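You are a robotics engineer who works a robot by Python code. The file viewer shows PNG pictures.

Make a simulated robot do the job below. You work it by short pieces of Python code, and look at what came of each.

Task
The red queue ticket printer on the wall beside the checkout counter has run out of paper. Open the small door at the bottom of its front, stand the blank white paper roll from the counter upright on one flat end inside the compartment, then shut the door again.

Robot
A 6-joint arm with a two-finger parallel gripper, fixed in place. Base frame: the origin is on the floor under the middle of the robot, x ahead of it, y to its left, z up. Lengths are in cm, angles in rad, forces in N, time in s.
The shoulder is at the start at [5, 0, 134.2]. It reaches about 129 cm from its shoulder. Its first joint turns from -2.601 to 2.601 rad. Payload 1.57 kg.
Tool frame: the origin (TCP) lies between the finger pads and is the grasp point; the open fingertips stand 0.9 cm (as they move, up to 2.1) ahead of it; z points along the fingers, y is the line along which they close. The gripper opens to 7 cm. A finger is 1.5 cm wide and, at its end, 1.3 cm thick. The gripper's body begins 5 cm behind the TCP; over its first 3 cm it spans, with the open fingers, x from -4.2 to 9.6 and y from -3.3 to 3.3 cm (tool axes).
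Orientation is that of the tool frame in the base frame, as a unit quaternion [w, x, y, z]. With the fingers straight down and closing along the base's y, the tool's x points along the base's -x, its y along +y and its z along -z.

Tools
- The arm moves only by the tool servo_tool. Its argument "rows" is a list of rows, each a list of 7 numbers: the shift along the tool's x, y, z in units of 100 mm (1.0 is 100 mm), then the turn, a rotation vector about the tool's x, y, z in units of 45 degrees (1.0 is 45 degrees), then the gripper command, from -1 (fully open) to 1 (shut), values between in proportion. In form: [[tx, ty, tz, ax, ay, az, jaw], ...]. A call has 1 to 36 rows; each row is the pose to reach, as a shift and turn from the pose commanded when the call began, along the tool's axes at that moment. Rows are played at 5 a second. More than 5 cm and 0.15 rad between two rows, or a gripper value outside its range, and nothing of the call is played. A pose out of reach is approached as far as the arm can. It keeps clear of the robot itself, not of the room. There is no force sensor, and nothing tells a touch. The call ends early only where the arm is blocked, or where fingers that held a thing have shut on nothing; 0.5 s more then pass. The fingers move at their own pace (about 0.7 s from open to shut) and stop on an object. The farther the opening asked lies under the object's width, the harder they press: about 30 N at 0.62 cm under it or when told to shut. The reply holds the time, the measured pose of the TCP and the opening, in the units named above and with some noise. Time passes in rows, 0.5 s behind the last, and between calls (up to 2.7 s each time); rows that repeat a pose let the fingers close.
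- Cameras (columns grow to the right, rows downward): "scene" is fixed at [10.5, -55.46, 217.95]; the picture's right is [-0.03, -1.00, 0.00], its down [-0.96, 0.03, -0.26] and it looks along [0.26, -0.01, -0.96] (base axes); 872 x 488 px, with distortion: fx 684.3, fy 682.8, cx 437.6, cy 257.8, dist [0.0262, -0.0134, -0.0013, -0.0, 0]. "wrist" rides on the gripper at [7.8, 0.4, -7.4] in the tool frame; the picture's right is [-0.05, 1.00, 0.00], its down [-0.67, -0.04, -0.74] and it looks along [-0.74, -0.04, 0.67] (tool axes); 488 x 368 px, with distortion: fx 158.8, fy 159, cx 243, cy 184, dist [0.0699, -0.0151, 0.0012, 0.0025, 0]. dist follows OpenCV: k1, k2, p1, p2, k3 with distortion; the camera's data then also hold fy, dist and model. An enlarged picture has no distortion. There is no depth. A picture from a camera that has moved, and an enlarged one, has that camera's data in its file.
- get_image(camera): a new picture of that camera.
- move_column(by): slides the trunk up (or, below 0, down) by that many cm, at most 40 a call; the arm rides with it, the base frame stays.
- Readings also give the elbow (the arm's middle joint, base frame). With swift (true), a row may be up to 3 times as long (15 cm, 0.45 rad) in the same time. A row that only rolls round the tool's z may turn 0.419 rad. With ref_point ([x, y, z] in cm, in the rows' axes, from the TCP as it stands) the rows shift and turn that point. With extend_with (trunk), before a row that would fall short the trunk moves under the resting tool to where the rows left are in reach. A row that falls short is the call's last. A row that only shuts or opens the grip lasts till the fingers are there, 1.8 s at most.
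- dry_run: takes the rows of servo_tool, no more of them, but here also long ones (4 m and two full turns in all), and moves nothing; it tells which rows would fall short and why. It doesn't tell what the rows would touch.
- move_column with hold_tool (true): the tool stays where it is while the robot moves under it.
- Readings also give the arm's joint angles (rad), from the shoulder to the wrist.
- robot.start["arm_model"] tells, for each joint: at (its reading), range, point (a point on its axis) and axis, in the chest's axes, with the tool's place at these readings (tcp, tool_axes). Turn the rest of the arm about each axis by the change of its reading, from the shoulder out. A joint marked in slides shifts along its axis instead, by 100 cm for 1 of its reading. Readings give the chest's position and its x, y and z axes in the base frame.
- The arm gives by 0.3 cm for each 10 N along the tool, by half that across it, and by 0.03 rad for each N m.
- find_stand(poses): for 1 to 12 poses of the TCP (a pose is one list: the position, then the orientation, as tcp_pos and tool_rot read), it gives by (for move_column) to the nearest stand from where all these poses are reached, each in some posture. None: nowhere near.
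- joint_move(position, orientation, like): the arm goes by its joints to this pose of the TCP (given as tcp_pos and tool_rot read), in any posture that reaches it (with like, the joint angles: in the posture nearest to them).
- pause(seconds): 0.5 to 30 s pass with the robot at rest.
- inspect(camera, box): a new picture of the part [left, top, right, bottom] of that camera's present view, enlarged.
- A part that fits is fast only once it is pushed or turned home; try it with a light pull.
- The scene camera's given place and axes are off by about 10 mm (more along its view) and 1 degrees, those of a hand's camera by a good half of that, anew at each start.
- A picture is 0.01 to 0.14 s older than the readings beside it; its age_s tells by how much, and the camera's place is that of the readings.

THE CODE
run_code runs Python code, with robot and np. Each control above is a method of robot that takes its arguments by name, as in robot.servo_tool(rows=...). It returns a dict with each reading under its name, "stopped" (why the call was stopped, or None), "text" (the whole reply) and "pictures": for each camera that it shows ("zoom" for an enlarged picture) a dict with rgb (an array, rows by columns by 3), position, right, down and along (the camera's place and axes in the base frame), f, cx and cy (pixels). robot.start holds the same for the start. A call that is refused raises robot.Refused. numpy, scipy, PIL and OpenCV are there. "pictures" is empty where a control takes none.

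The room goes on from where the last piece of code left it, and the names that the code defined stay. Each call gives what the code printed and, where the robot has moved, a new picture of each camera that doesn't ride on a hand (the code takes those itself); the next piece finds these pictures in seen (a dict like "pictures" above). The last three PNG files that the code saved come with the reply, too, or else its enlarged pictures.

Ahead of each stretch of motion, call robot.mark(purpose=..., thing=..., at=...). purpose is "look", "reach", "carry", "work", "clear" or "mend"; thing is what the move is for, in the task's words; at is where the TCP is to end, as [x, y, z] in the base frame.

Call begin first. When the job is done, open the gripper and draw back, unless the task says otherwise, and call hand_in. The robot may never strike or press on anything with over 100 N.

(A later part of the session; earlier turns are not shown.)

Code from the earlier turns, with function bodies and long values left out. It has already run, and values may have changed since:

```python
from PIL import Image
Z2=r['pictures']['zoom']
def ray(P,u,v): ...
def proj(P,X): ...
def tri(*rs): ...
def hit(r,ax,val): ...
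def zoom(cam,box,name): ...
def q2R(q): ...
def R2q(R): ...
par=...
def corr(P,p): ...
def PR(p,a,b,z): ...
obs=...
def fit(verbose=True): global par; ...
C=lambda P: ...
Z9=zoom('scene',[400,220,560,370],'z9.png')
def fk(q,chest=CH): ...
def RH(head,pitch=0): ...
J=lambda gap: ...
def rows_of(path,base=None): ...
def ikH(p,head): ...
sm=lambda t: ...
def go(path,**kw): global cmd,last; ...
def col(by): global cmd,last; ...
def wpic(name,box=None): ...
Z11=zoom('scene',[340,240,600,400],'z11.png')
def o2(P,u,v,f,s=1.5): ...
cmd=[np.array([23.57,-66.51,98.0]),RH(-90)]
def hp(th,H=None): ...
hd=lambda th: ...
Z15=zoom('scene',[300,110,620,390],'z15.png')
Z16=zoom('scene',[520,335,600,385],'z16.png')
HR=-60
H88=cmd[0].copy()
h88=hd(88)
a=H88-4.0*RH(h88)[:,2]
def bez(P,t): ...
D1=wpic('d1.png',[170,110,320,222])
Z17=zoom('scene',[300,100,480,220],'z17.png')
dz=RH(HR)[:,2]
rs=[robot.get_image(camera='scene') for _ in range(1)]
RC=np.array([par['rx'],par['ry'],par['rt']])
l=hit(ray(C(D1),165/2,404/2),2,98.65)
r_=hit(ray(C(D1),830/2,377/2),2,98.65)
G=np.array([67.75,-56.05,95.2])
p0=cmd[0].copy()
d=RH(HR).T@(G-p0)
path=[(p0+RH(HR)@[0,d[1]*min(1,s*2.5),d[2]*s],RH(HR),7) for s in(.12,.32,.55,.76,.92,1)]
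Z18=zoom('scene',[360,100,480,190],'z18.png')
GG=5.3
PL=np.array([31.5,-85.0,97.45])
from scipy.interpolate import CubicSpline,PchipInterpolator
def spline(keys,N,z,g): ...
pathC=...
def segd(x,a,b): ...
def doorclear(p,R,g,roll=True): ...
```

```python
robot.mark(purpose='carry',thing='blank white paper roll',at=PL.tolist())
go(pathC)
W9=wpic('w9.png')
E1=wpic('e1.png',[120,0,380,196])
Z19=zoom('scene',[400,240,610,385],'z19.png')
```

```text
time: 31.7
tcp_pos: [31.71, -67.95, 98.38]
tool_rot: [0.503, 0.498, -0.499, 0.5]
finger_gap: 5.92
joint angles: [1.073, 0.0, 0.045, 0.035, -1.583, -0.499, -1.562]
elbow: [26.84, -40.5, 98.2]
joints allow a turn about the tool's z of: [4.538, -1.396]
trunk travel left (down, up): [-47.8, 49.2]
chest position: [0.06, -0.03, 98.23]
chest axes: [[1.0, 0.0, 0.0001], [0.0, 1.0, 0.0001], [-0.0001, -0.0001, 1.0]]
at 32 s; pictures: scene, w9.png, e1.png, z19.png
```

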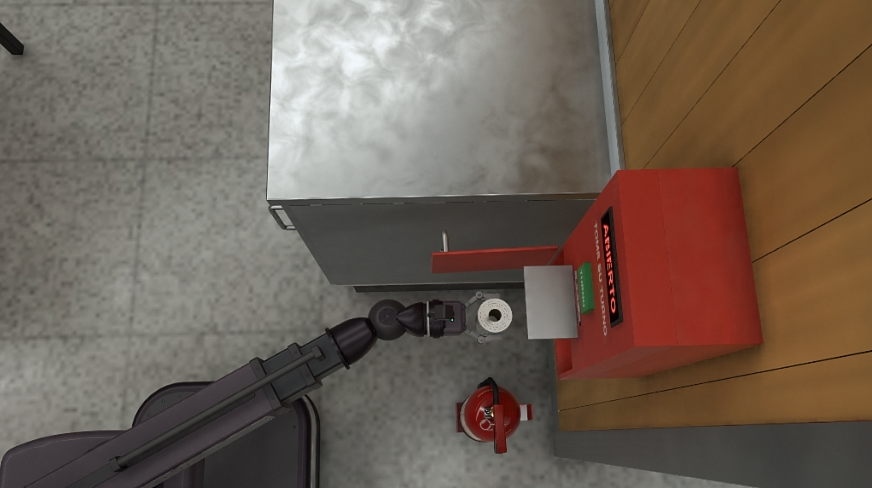

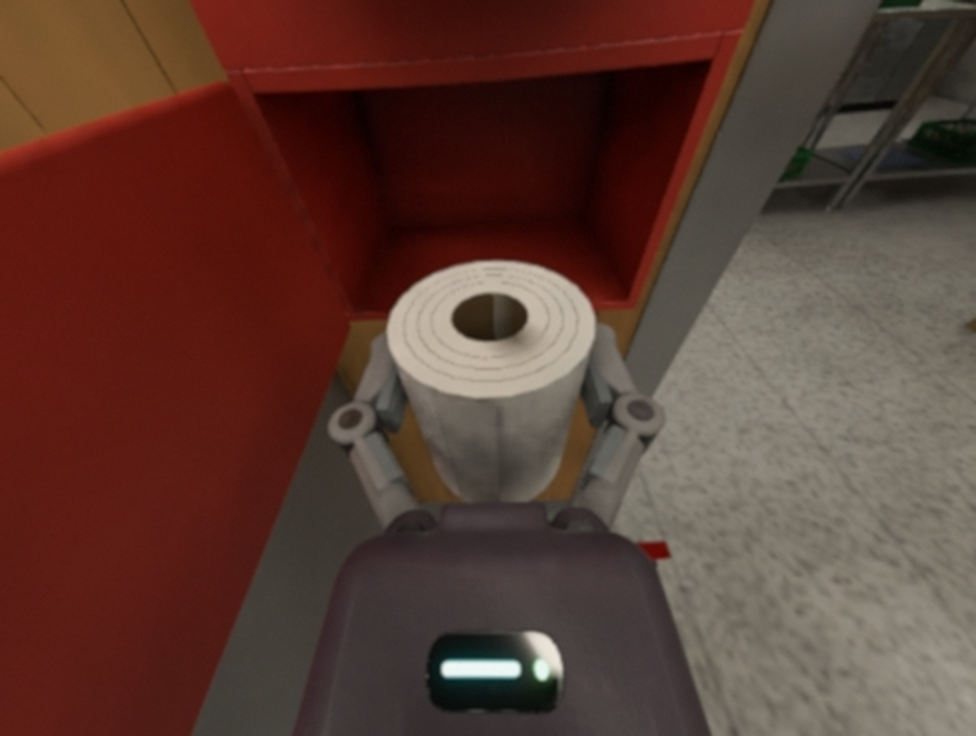

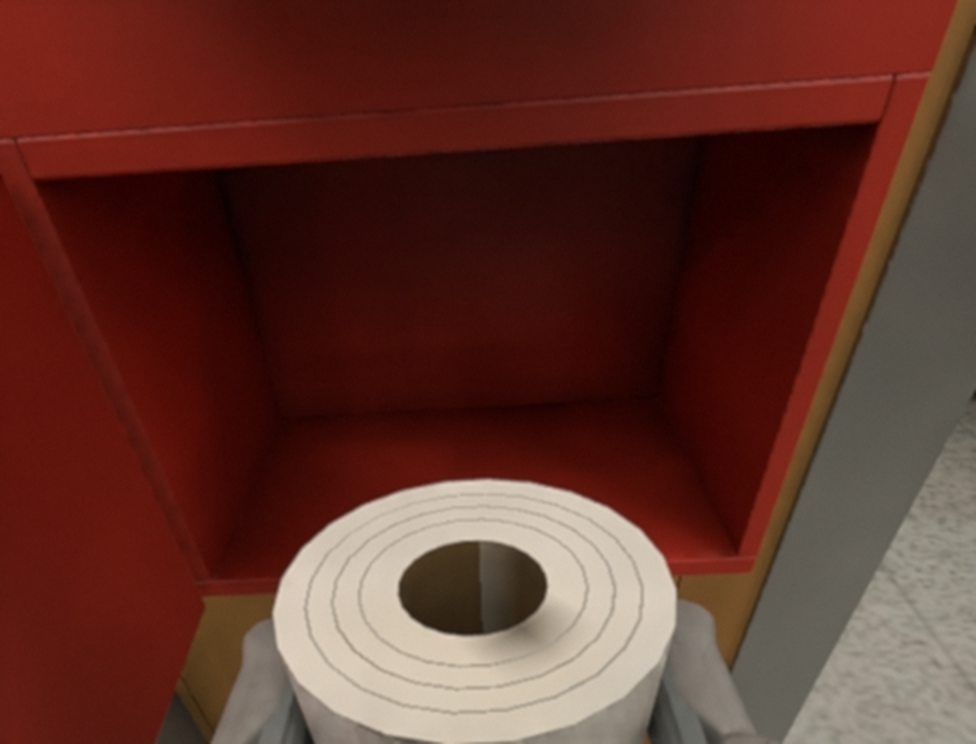

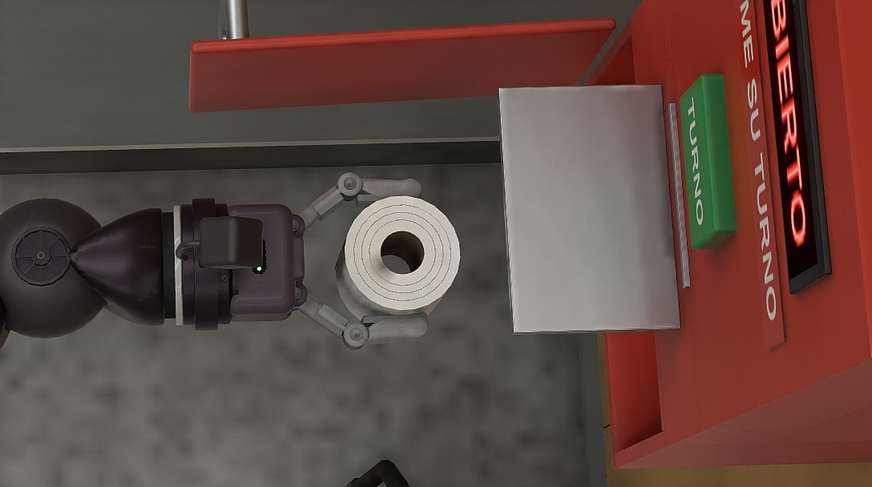

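```python
par.update(iw=10.15,fz=92.2,tz=104.6)
o2(E1,737,556,lambda p:PR(p,-p['iw'],0,p['fz']))
o2(E1,213,579,lambda p:PR(p,p['iw'],0,p['fz']))
o2(E1,877,123,lambda p:PR(p,-p['iw'],0,p['tz']))
o2(E1,35,180,lambda p:PR(p,p['iw'],0,p['tz']))
o2(E1,751,571,lambda p:PR(p,-p['pw'],0,p['pb']))
obs.append((Z16,(422,389),lambda p:PR(p,-p['iw'],0,p['fz']),3))
obs.append((Z16,(559,324),lambda p:PR(p,-p['iw'],0,p['tz']),3))
fit()
print(hit(ray(C(E1),660/2,397/2),2,par['fz']))
print('cam top corners',[hit(ray(C(Z19),u,v),2,z) for u,v,z in[(262,243,107.3),(235,243,108.6),(200,243,107.3)]])
# camera box top edge from two scene views, in tool axes
def totool(r,p,R):return (R.T@(r[0]-p),R.T@r[1])
for n,a1,a2 in[('top ridge',(352,263),(217,226)),('front ridge',(391,263),(260,208))]:
    print(n,tri(totool(ray(C(Z11),*a1),np.array([23.7,-66.47,134.2]),RH(-90)),totool(ray(C(Z18),*a2),np.array([67.93,-56.05,95.22]),RH(-60))))
print([hit(ray(C(Z9),455,445),2,z) for z in(123,124,125,126)])
```

```text
sx=0.927(0.09) sy=-0.210(0.12) sz=-0.029(0.18) srx=-0.015(0.00) sry=0.009(0.00) srz=0.006(0.00) wx=0.612(0.07) wy=-0.175(0.07) wz=-0.007(0.08) wrx=-0.002(0.00) wry=-0.004(0.00) wrz=0.001(0.00) yaw=-0.000(0.00) px=31.988(0.07) py=-79.974(0.10) pw=10.937(0.04) pd=14.933(0.06) pt=138.970(0.08) pb=91.234(0.15) shw=5.950(0.02) shd=7.943(0.03) shz=110.323(0.11) dw=10.897(0.04) dt=104.778(0.08) db=91.461(0.13) dth=0.773(0.05) rx=67.775(0.11) ry=-55.996(0.07) rt=97.513(0.09) cz=89.986(0.16) cx=57.556(0.21) cy=-25.306(0.18) cy2=-64.393(0.09) rr=2.992(0.04) iw=10.117(0.04) fz=91.938(0.12) tz=104.206(0.08)
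[[-0.4, -0.5], [0.3, -0.2], [-0.3, -0.5], [0.2, -0.0], [-0.3, 0.1], [-0.6, -0.2], [-1.3, 0.4], [-0.2, 0.3], [1.0, 0.4], [-0.0, -0.2], [0.8, 0.4], [-0.0, -0.8], [0.2, -0.4], [0.3, 0.2], [0.4, -0.2], [-0.2, 0.1], [0.4, 0.1], [-0.1, -1.0], [0.5, 0.5], [-0.0, -0.1], [0.2, 0.6], [0.0, 0.6], [-0.6, 0.5], [-0.2, 0.6], [-0.3, 0.8], [-0.9, -0.4], [-0.6, 0.1], [1.4, -0.1], [0.2, 0.1], [0.0, -0.1], [0.2, 0.2], [-0.1, -0.5], [-0.4, -0.5], [0.2, 0.7], [0.2, -0.2], [-0.1, 0.2], [0.2, -0.3], [0.3, 0.5], [-0.0, -0.3], [-0.7, 0.5], [0.4, -0.1], [0.6, 0.2], [0.5, -0.2], [0.1, -0.1], [0.6, 0.2], [-0.5, 0.4], [-0.2, 0.0], [-0.1, -0.7], [-0.1, 0.5], [-0.9, -0.1], [-0.4, -0.1], [-0.2, -0.2], [-0.5, 0.0], [-0.1, -0.4], [-0.1, -0.1], [-1.0, 0.2]]
[ 21.71 -93.94  91.94]
cam top corners [array([ 31.17, -60.44, 107.3 ]), array([ 30.97, -59.08, 108.6 ]), array([ 31.24, -57.41, 107.3 ])]
top ridge (array([ 8.9 ,  0.4 , -8.92]), [0.13, 0.13])
front ridge (array([ 8.7 ,  0.45, -7.41]), [0.03, 0.03])
[array([ 21.98, -64.1 , 123.  ]), array([ 21.87, -64.01, 124.  ]), array([ 21.76, -63.92, 125.  ]), array([ 21.65, -63.83, 126.  ])]
at 32 s; pictures: none, as the robot has not moved
```

```python
PL=np.array([31.5,-85.3,97.15])
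robot.mark(purpose='carry',thing='blank white paper roll',at=PL.tolist())
z=cmd[0][2]
path=[(np.array([31.5,y,z]),RH(-90),GG) for y in(-68.9,-70.4,-72.3,-74.3,-76.3,-78.1,-79.7,-81.1,-82.3,-83.3,-84.2,-84.9,-85.3)]
go(path)
W10=wpic('w10.png')
Z20=zoom('scene',[440,240,610,385],'z20.png')
```

```text
time: 34.6
tcp_pos: [31.7, -85.3, 98.28]
tool_rot: [0.501, 0.5, -0.499, 0.5]
finger_gap: 5.92
joint angles: [1.189, 0.0, 0.124, 0.113, -1.58, -0.386, -1.564]
elbow: [27.84, -57.02, 98.19]
joints allow a turn about the tool's z of: [4.538, -1.396]
trunk travel left (down, up): [-47.8, 49.2]
chest position: [0.06, -0.04, 98.23]
chest axes: [[1.0, 0.0, 0.0001], [0.0, 1.0, 0.0002], [-0.0001, -0.0002, 1.0]]
at 35 s; pictures: scene, w10.png, z20.png
```

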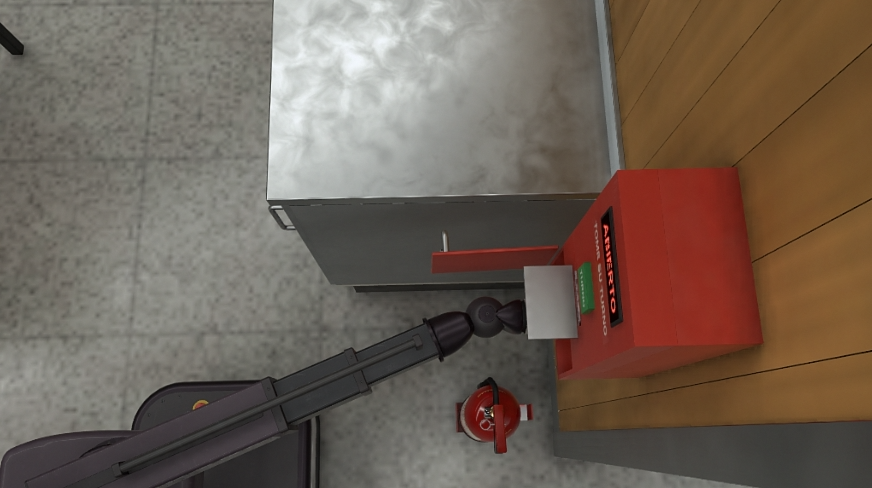

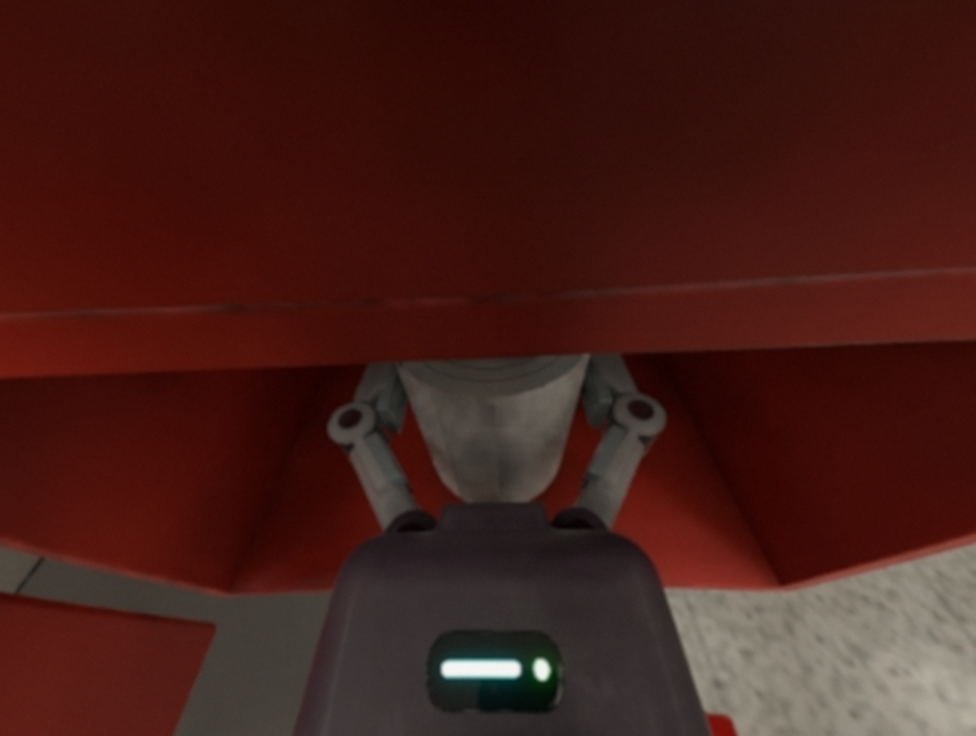

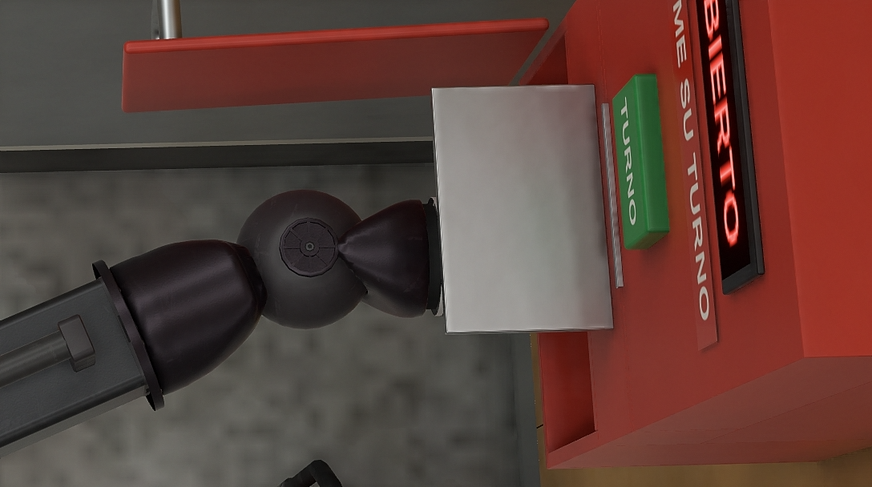

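```python
F0=wpic('f0.png',[150,160,350,310])
col(-1.15)
F1=wpic('f1.png',[150,160,350,310])
```

```text
time: 35.2
tcp_pos: [31.58, -85.24, 97.13]
tool_rot: [0.502, 0.499, -0.498, 0.5]
finger_gap: 5.92
joint angles: [1.189, 0.0, 0.124, 0.113, -1.583, -0.384, -1.562]
elbow: [28.16, -57.06, 97.27]
trunk travel left (down, up): [-46.6, 50.4]
chest position: [0.04, -0.06, 97.12]
chest axes: [[1.0, 0.0, 0.0001], [0.0, 1.0, 0.0002], [-0.0001, -0.0002, 1.0]]
at 35 s; pictures: scene, f0.png, f1.png
```

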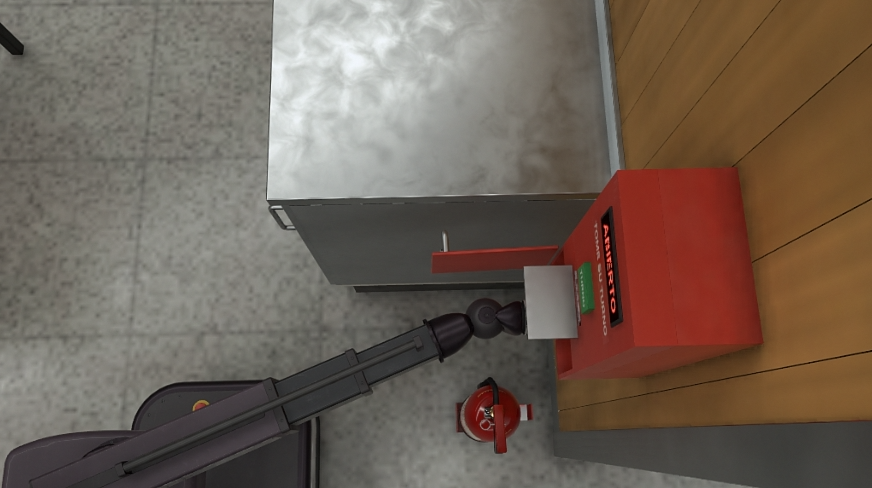

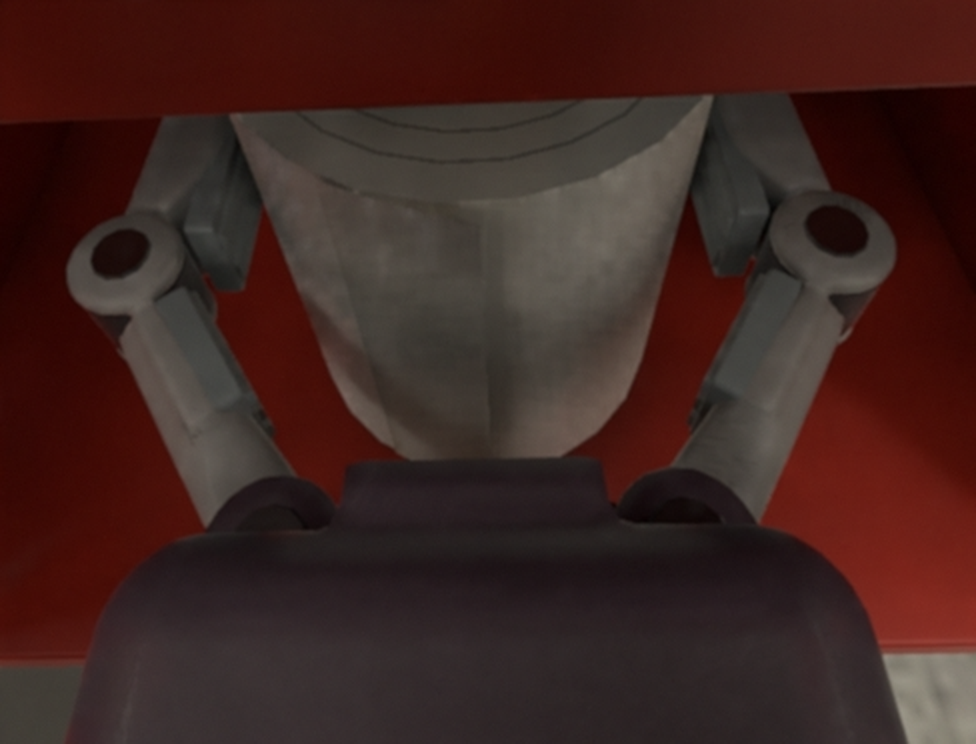

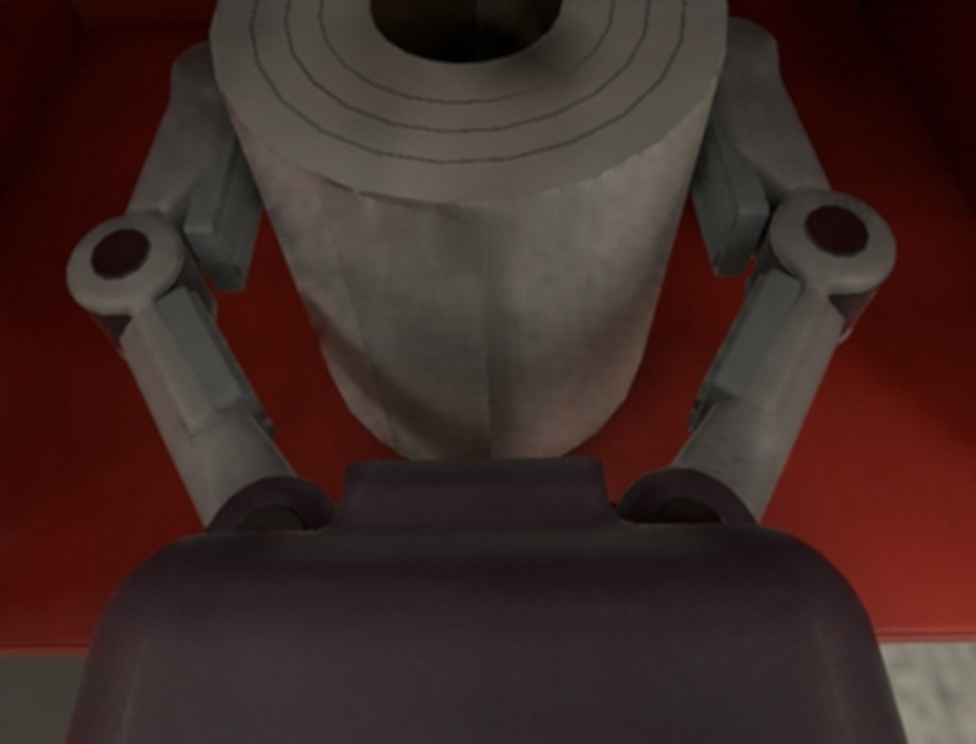

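```python
F2=wpic('f2.png',[80,265,160,325])
F3=wpic('f3.png',[350,262,430,322])
for P,sg in((F2,1),(F3,-1)):
    print([ (proj(C(P),PR(par,sg*par['iw'],0,z))[0]*2+.5).round() for z in(91.7,91.94,92.2)],P['position'])
from PIL import ImageDraw
im=Image.fromarray((255*(F1['rgb']/255)**.7).astype('uint8')).resize((976,2*F1['rgb'].shape[0]),Image.LANCZOS);dr=ImageDraw.Draw(im)
c=hit(ray(C(F1),462/2,203/2),2,F1['position'][2]-7.8+97.51-95.22)-[0,3,0];print(c)
for z,colr in((c[2],'cyan'),(91.94,'lime')):
    for uv in proj(C(F1),[[c[0]+3*np.cos(t),c[1]+3*np.sin(t),z] for t in np.linspace(0,np.pi,25)])*2:
        dr.ellipse([uv[0]-1,uv[1]-1,uv[0]+2,uv[1]+2],fill=colr)
im.save('f4.png')
```

```text
[array([320., 393.]), array([293., 386.]), array([262., 378.])] [ 31.38 -77.89 104.9 ]
[array([603., 396.]), array([631., 388.]), array([662., 378.])] [ 31.38 -77.89 104.9 ]
[ 31.81 -85.44  99.39]
at 35 s; pictures: f2.png, f3.png, f4.png
```

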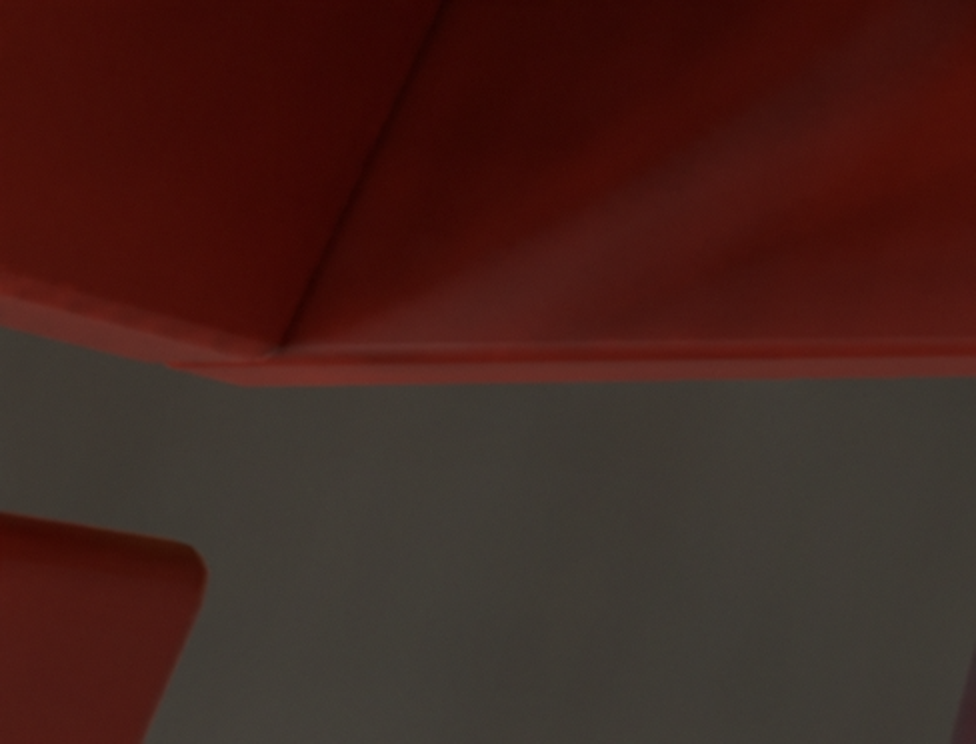

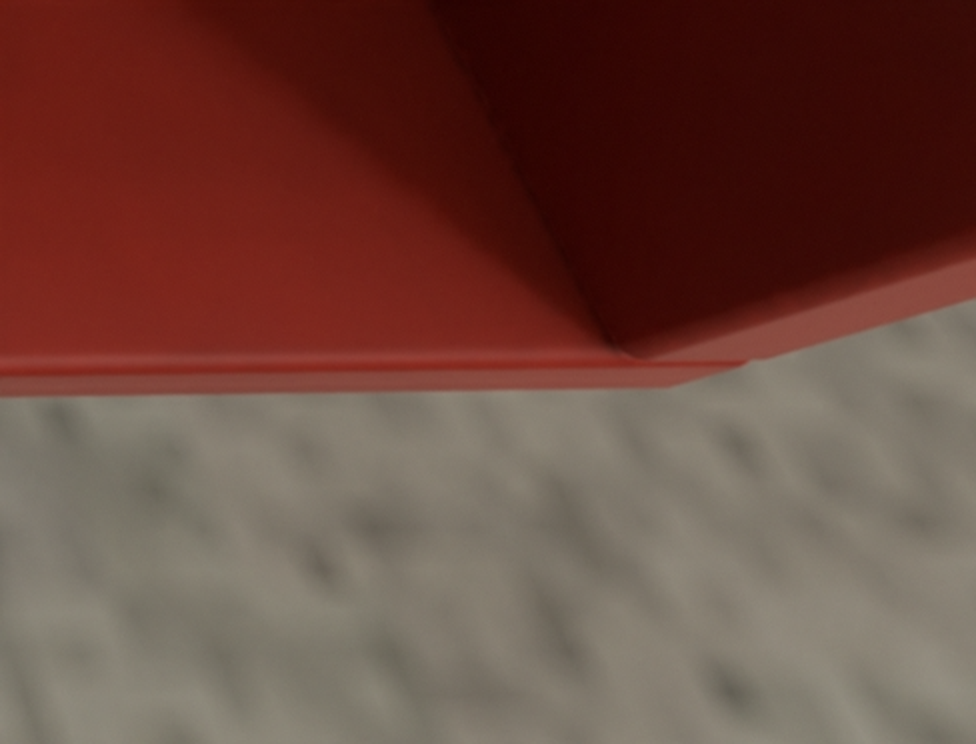

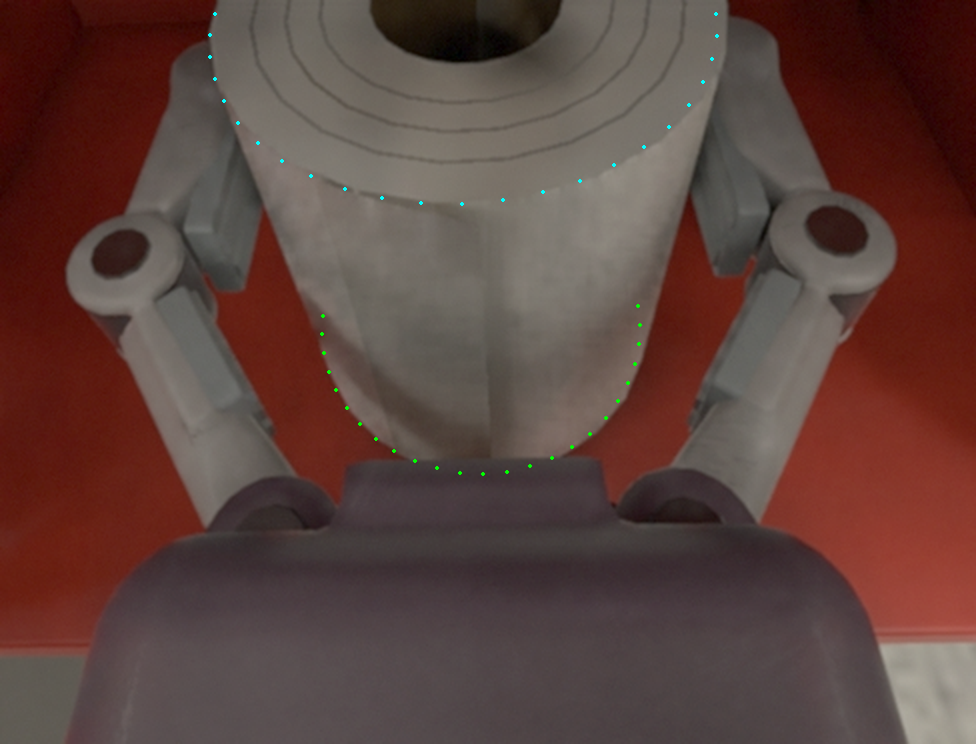

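```python
z=cmd[0][2]
robot.mark(purpose='clear',thing='blank white paper roll',at=[31.5,-68,round(z,1)])
path=[(cmd[0].copy(),RH(-90),7)]+[(np.array([31.5,y,z]),RH(-90),7) for y in(-84.6,-83.2,-81.2,-78.6,-75.6,-72.6,-70,-68)]
go(path)
W11=wpic('w11.png',[120,0,380,196])
Z21=zoom('scene',[400,215,610,385],'z21.png')
print(proj(C(Z21),[H88[0],H88[1],103.5]),proj(C(Z15),[H88[0],H88[1],103.5]))
print(proj(C(W11),[31.8,-85.44,99.45])*2)
```

```text
time: 37.7
tcp_pos: [31.67, -67.87, 97.29]
tool_rot: [0.502, 0.499, -0.5, 0.499]
finger_gap: 6.98
joint angles: [1.072, 0.0, 0.045, 0.037, -1.578, -0.501, -1.567]
elbow: [26.99, -40.23, 97.17]
joints allow a turn about the tool's z of: [4.538, -1.396]
trunk travel left (down, up): [-46.6, 50.4]
chest position: [0.05, -0.07, 97.1]
chest axes: [[1.0, 0.0, 0.0001], [0.0, 1.0, 0.0001], [-0.0001, -0.0001, 1.0]]
[[262.82456559  48.70265825]] [[408.84102093 212.06296965]]
[[464.68548883 261.37076336]]
at 38 s; pictures: scene, w11.png, z21.png
```

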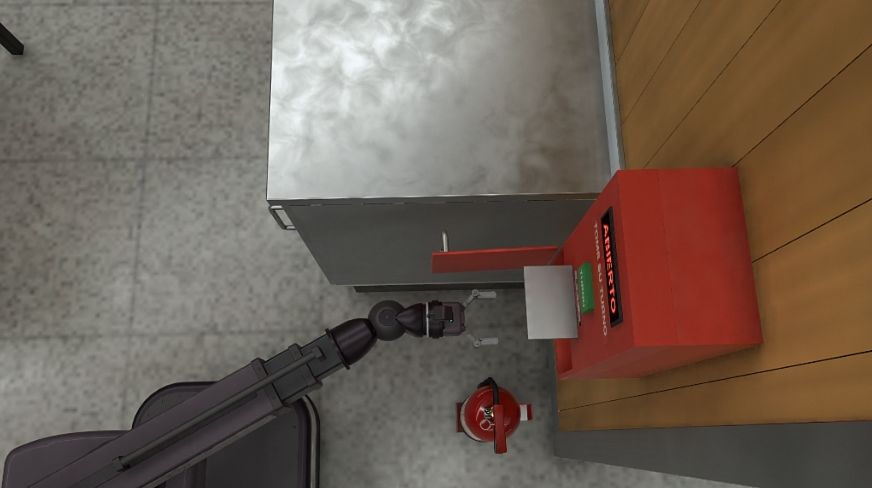

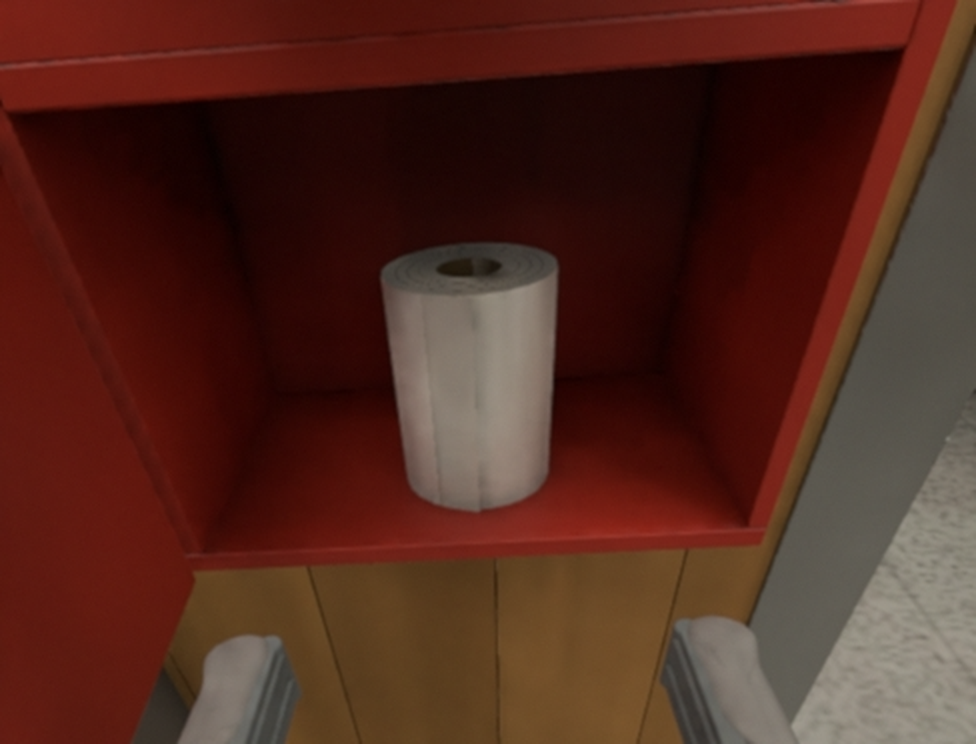

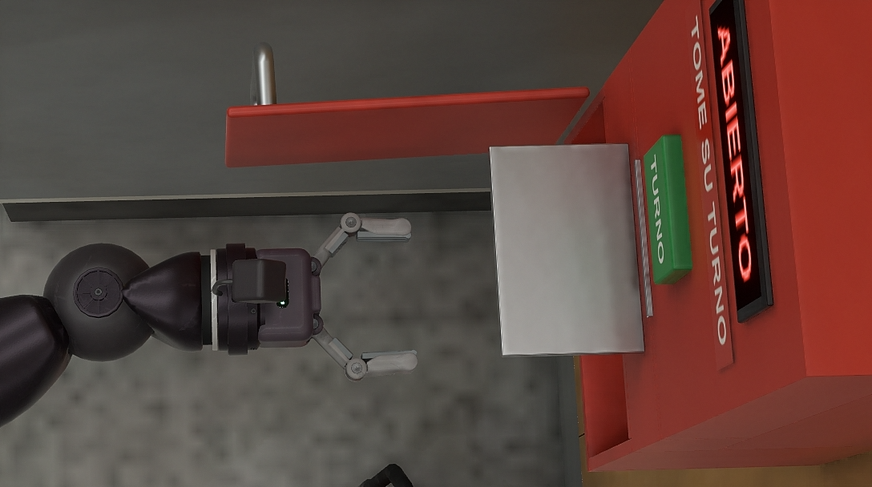

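```python
z=cmd[0][2]
b6=H88-6.5*RH(h88)[:,2]
pathD=spline([(31.5,-68,-90),(32,-59,-100),(35.5,-53,-111),(43,-50.8,-121),(48.5,-51.8,-126),(b6[0],b6[1],h88),(a[0],a[1],h88)],19,z,lambda s:7-4.4*min(1,s*2))
Hc=np.array([H88[0],H88[1],z]);ac=np.array([a[0],a[1],z])
pathE=[(ac+(Hc-ac)*s,RH(h88),2.6) for s in(.3,.6,.85,1)]+[(Hc,RH(h88),0)]
cl=[doorclear(p,R,g,False) for p,R,g in pathD];print(cl)
t=robot.dry_run(rows=rows_of(pathD+pathE))['text'];print(t)
if 'every row' in t and min(cl)>1.8:
    robot.mark(purpose='reach',thing='handle of the small door',at=Hc.round(1).tolist())
    go(pathD+pathE)
    W12=wpic('w12.png')
    Z22=zoom('scene',[380,190,520,290],'z22.png')
```

```text
[np.float64(4.9), np.float64(4.9), np.float64(5.0), np.float64(4.8), np.float64(4.9), np.float64(4.9), np.float64(4.9), np.float64(4.8), np.float64(4.4), np.float64(3.8), np.float64(3.5), np.float64(4.1), np.float64(5.0), np.float64(5.4), np.float64(5.6), np.float64(5.2), np.float64(4.4), np.float64(3.3), np.float64(2.4)]
every row is in reach
time: 43.6
tcp_pos: [46.35, -59.34, 97.17]
tool_rot: [0.632, 0.317, -0.632, 0.317]
finger_gap: 1.11
joint angles: [0.703, 0.0, 0.108, 0.099, -1.573, -1.51, -1.571]
elbow: [49.74, -38.13, 97.11]
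joints allow a turn about the tool's z of: [4.538, -1.396]
trunk travel left (down, up): [-46.6, 50.4]
chest position: [0.05, -0.06, 97.1]
chest axes: [[1.0, 0.0, 0.0001], [0.0, 1.0, 0.0], [-0.0001, 0.0, 1.0]]
at 44 s; pictures: scene, w12.png, z22.png
```

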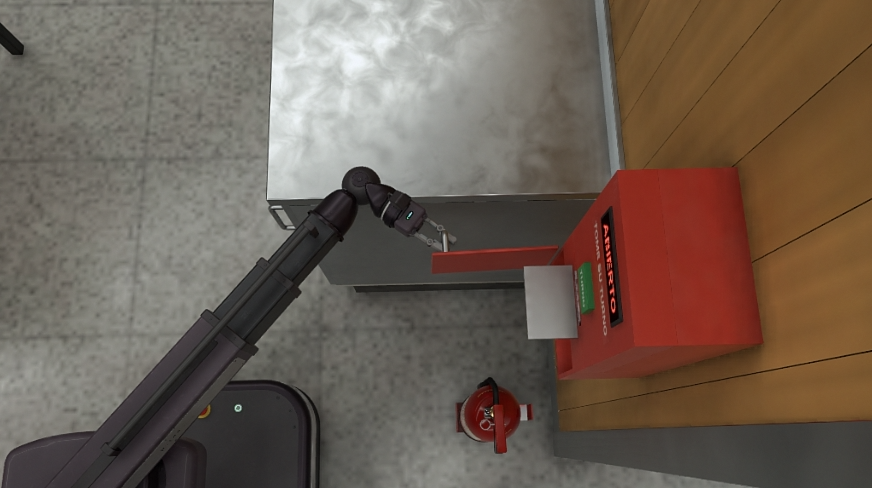

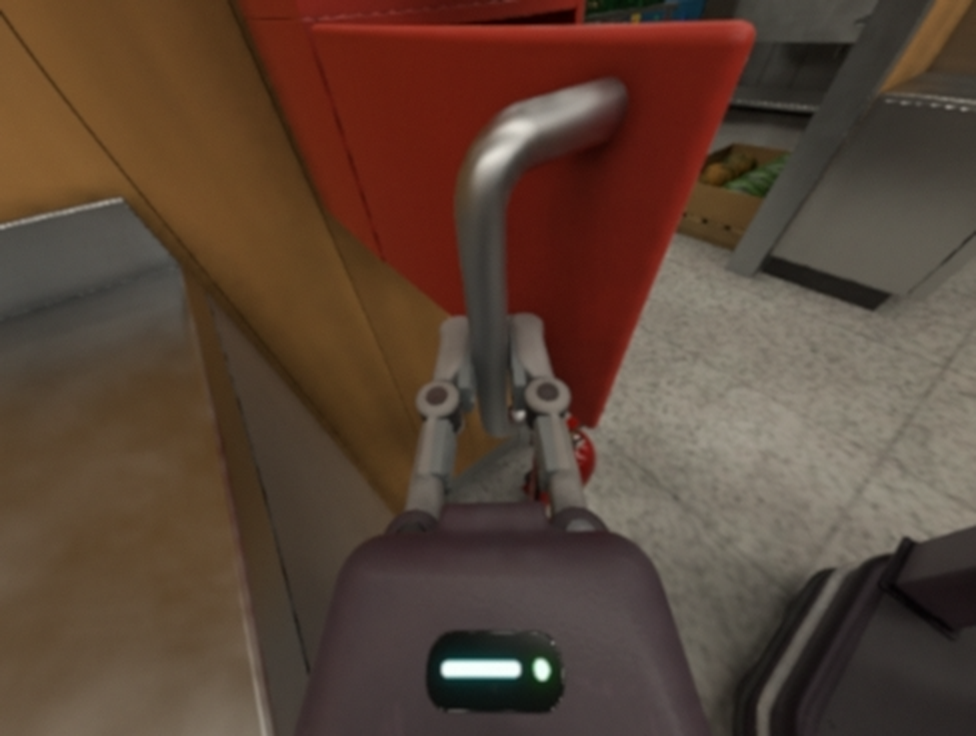

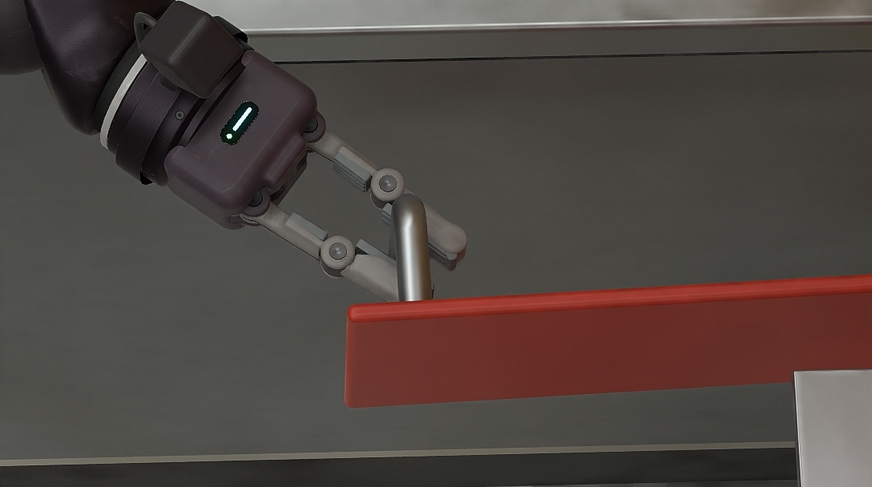

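```python
off=np.array([.17,.14,0]);cmd[0]=cmd[0]+off
path=[]
for t in np.arange(1,25)/24:
    s=.2*t+.8*sm(t);th=88*(1-s);p=hp(th)+off*(1-s)+np.array([-.05,-.05,0])*s;p[2]=z
    path.append((p,RH(hd(th)),0))
robot.mark(purpose='work',thing='small door',at=path[-1][0].round(1).tolist())
go(path)
W13=wpic('w13.png')
Z23=zoom('scene',[480,330,590,395],'z23.png')
```

```text
time: 48.8
tcp_pos: [23.35, -75.7, 97.1]
tool_rot: [-0.5, -0.5, 0.5, -0.5]
finger_gap: 1.11
joint angles: [1.257, 0.0, 0.063, 0.056, -1.571, -0.314, -1.571]
elbow: [20.3, -47.49, 97.12]
joints allow a turn about the tool's z of: [4.538, -1.396]
trunk travel left (down, up): [-46.6, 50.4]
chest position: [0.04, -0.03, 97.09]
chest axes: [[1.0, 0.0, 0.0002], [0.0, 1.0, -0.0003], [-0.0002, 0.0003, 1.0]]
at 49 s; pictures: scene, w13.png, z23.png
```

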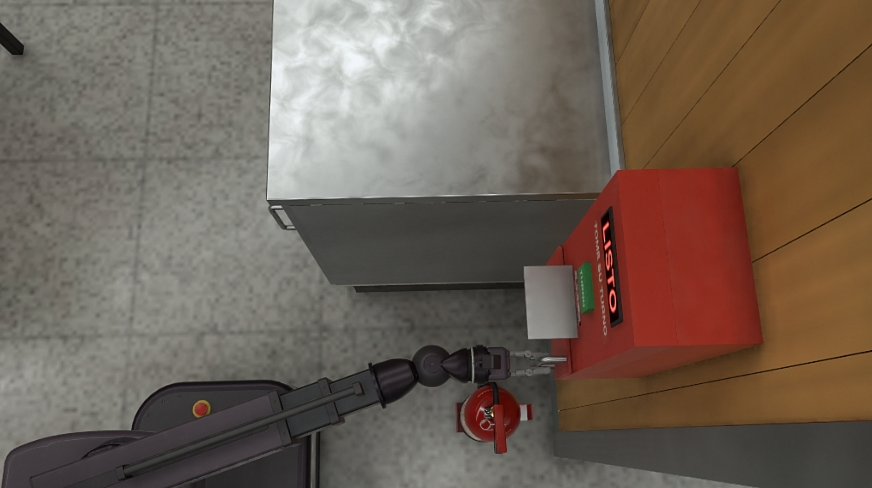

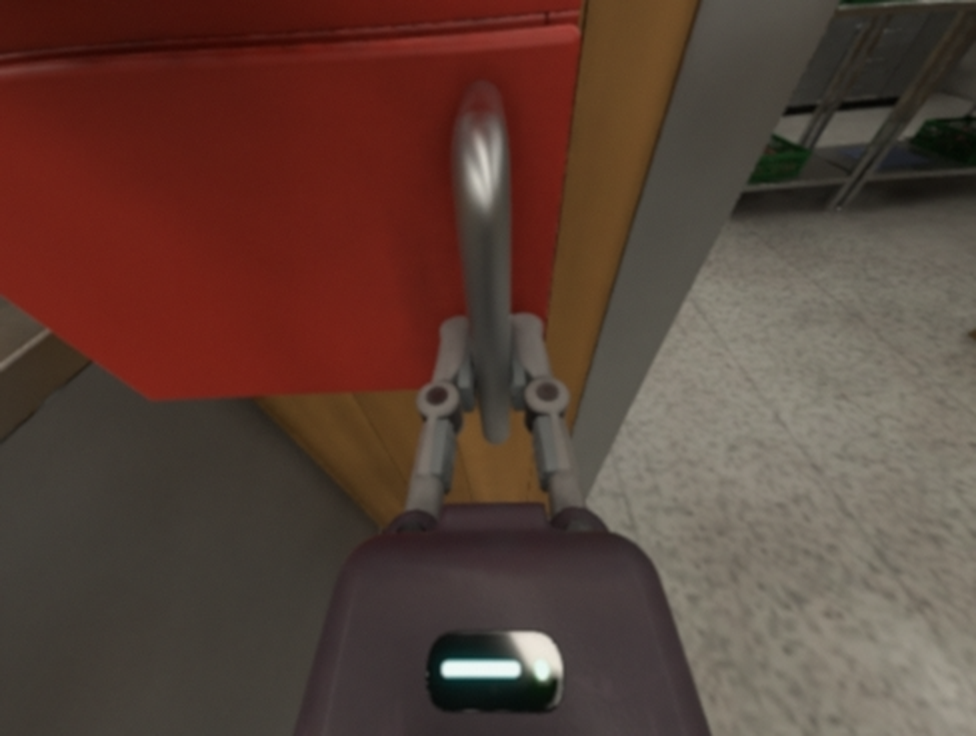

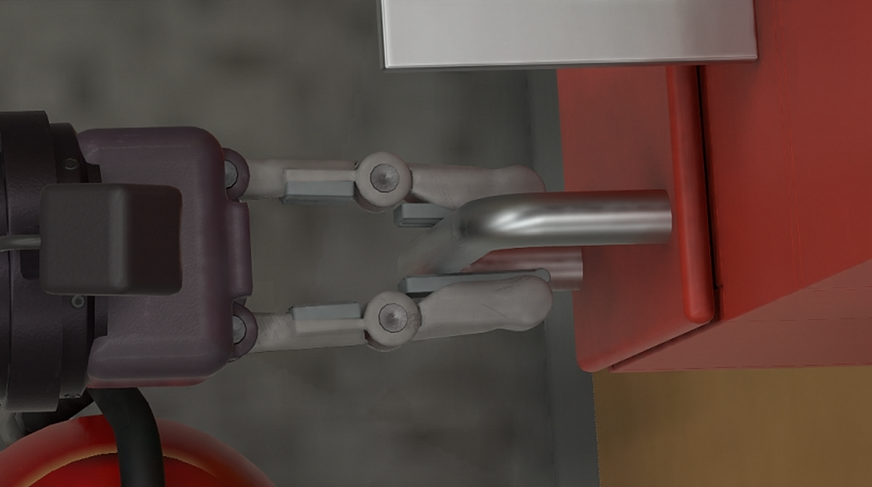

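```python
p0=cmd[0].copy();p1=np.array([p0[0],-64.0,z])
path=[(p0,RH(-90),3.5)]+[(p0+(p1-p0)*s,RH(-90),g) for s,g in[(.1,4.3),(.3,5.2),(.55,6.1),(.77,7),(.92,7),(1,7)]]
robot.mark(purpose='clear',thing='handle of the small door',at=p1.round(1).tolist())
go(path)
W14=wpic('w14.png')
Z24=zoom('scene',[520,335,600,385],'z24.png')
```

```text
time: 51.1
tcp_pos: [23.57, -63.96, 97.01]
tool_rot: [0.5, 0.499, -0.5, 0.501]
finger_gap: 6.99
joint angles: [1.182, 0.0, 0.009, 0.002, -1.573, -0.387, -1.567]
elbow: [19.76, -36.38, 97.11]
joints allow a turn about the tool's z of: [4.538, -1.396]
trunk travel left (down, up): [-46.6, 50.4]
chest position: [0.05, -0.07, 97.1]
chest axes: [[1.0, 0.0, 0.0001], [0.0, 1.0, 0.0001], [-0.0001, -0.0001, 1.0]]
at 51 s; pictures: scene, w14.png, z24.png
```

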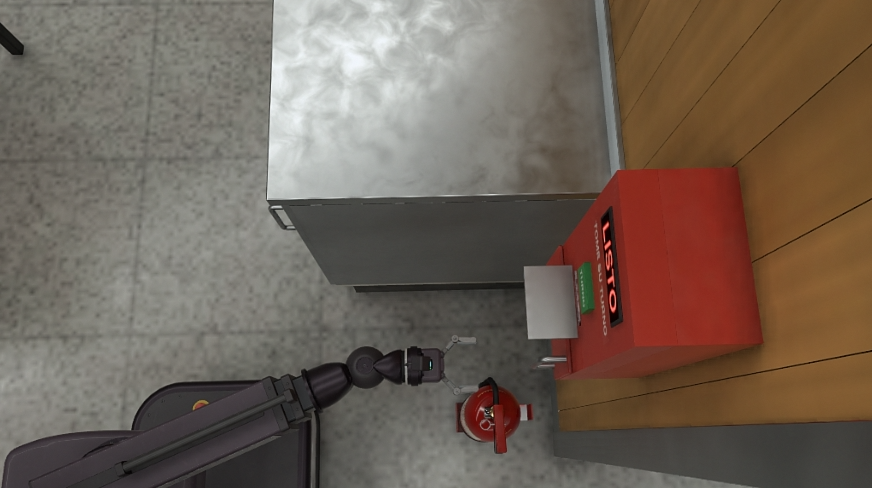

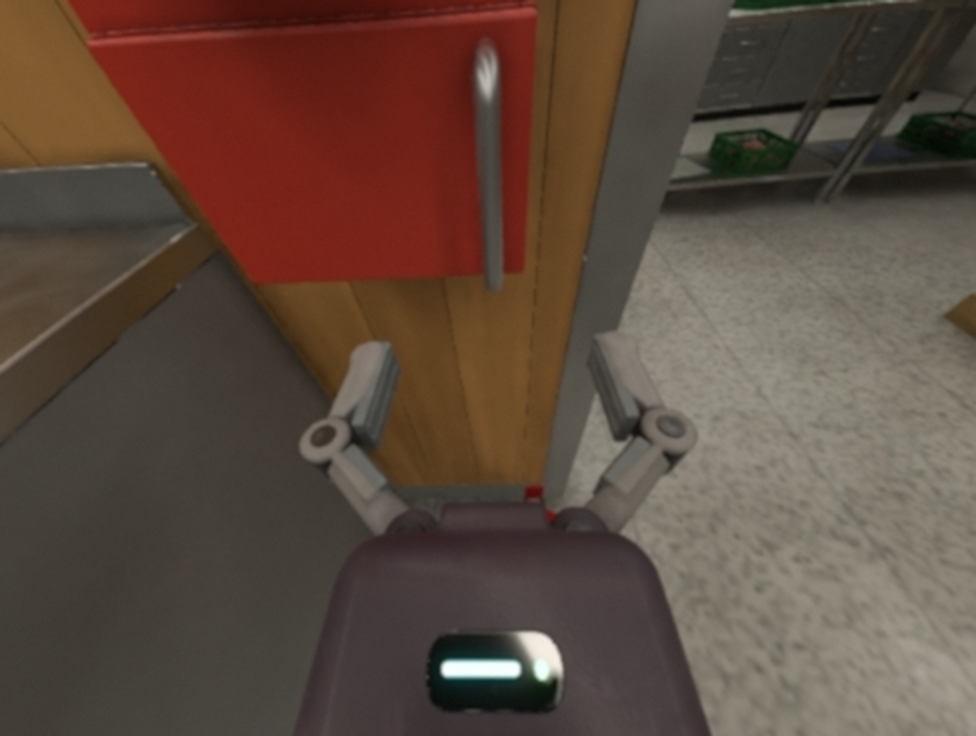

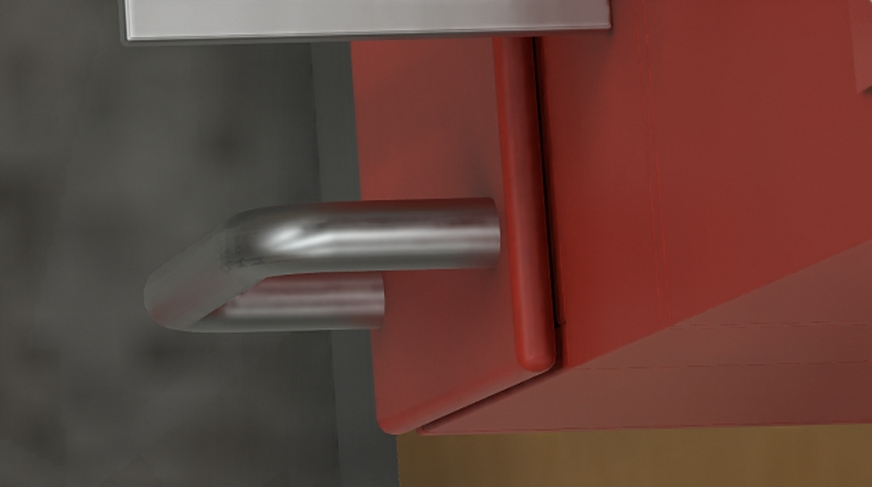

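Request:
hand_in()

```text
Handed in.
```

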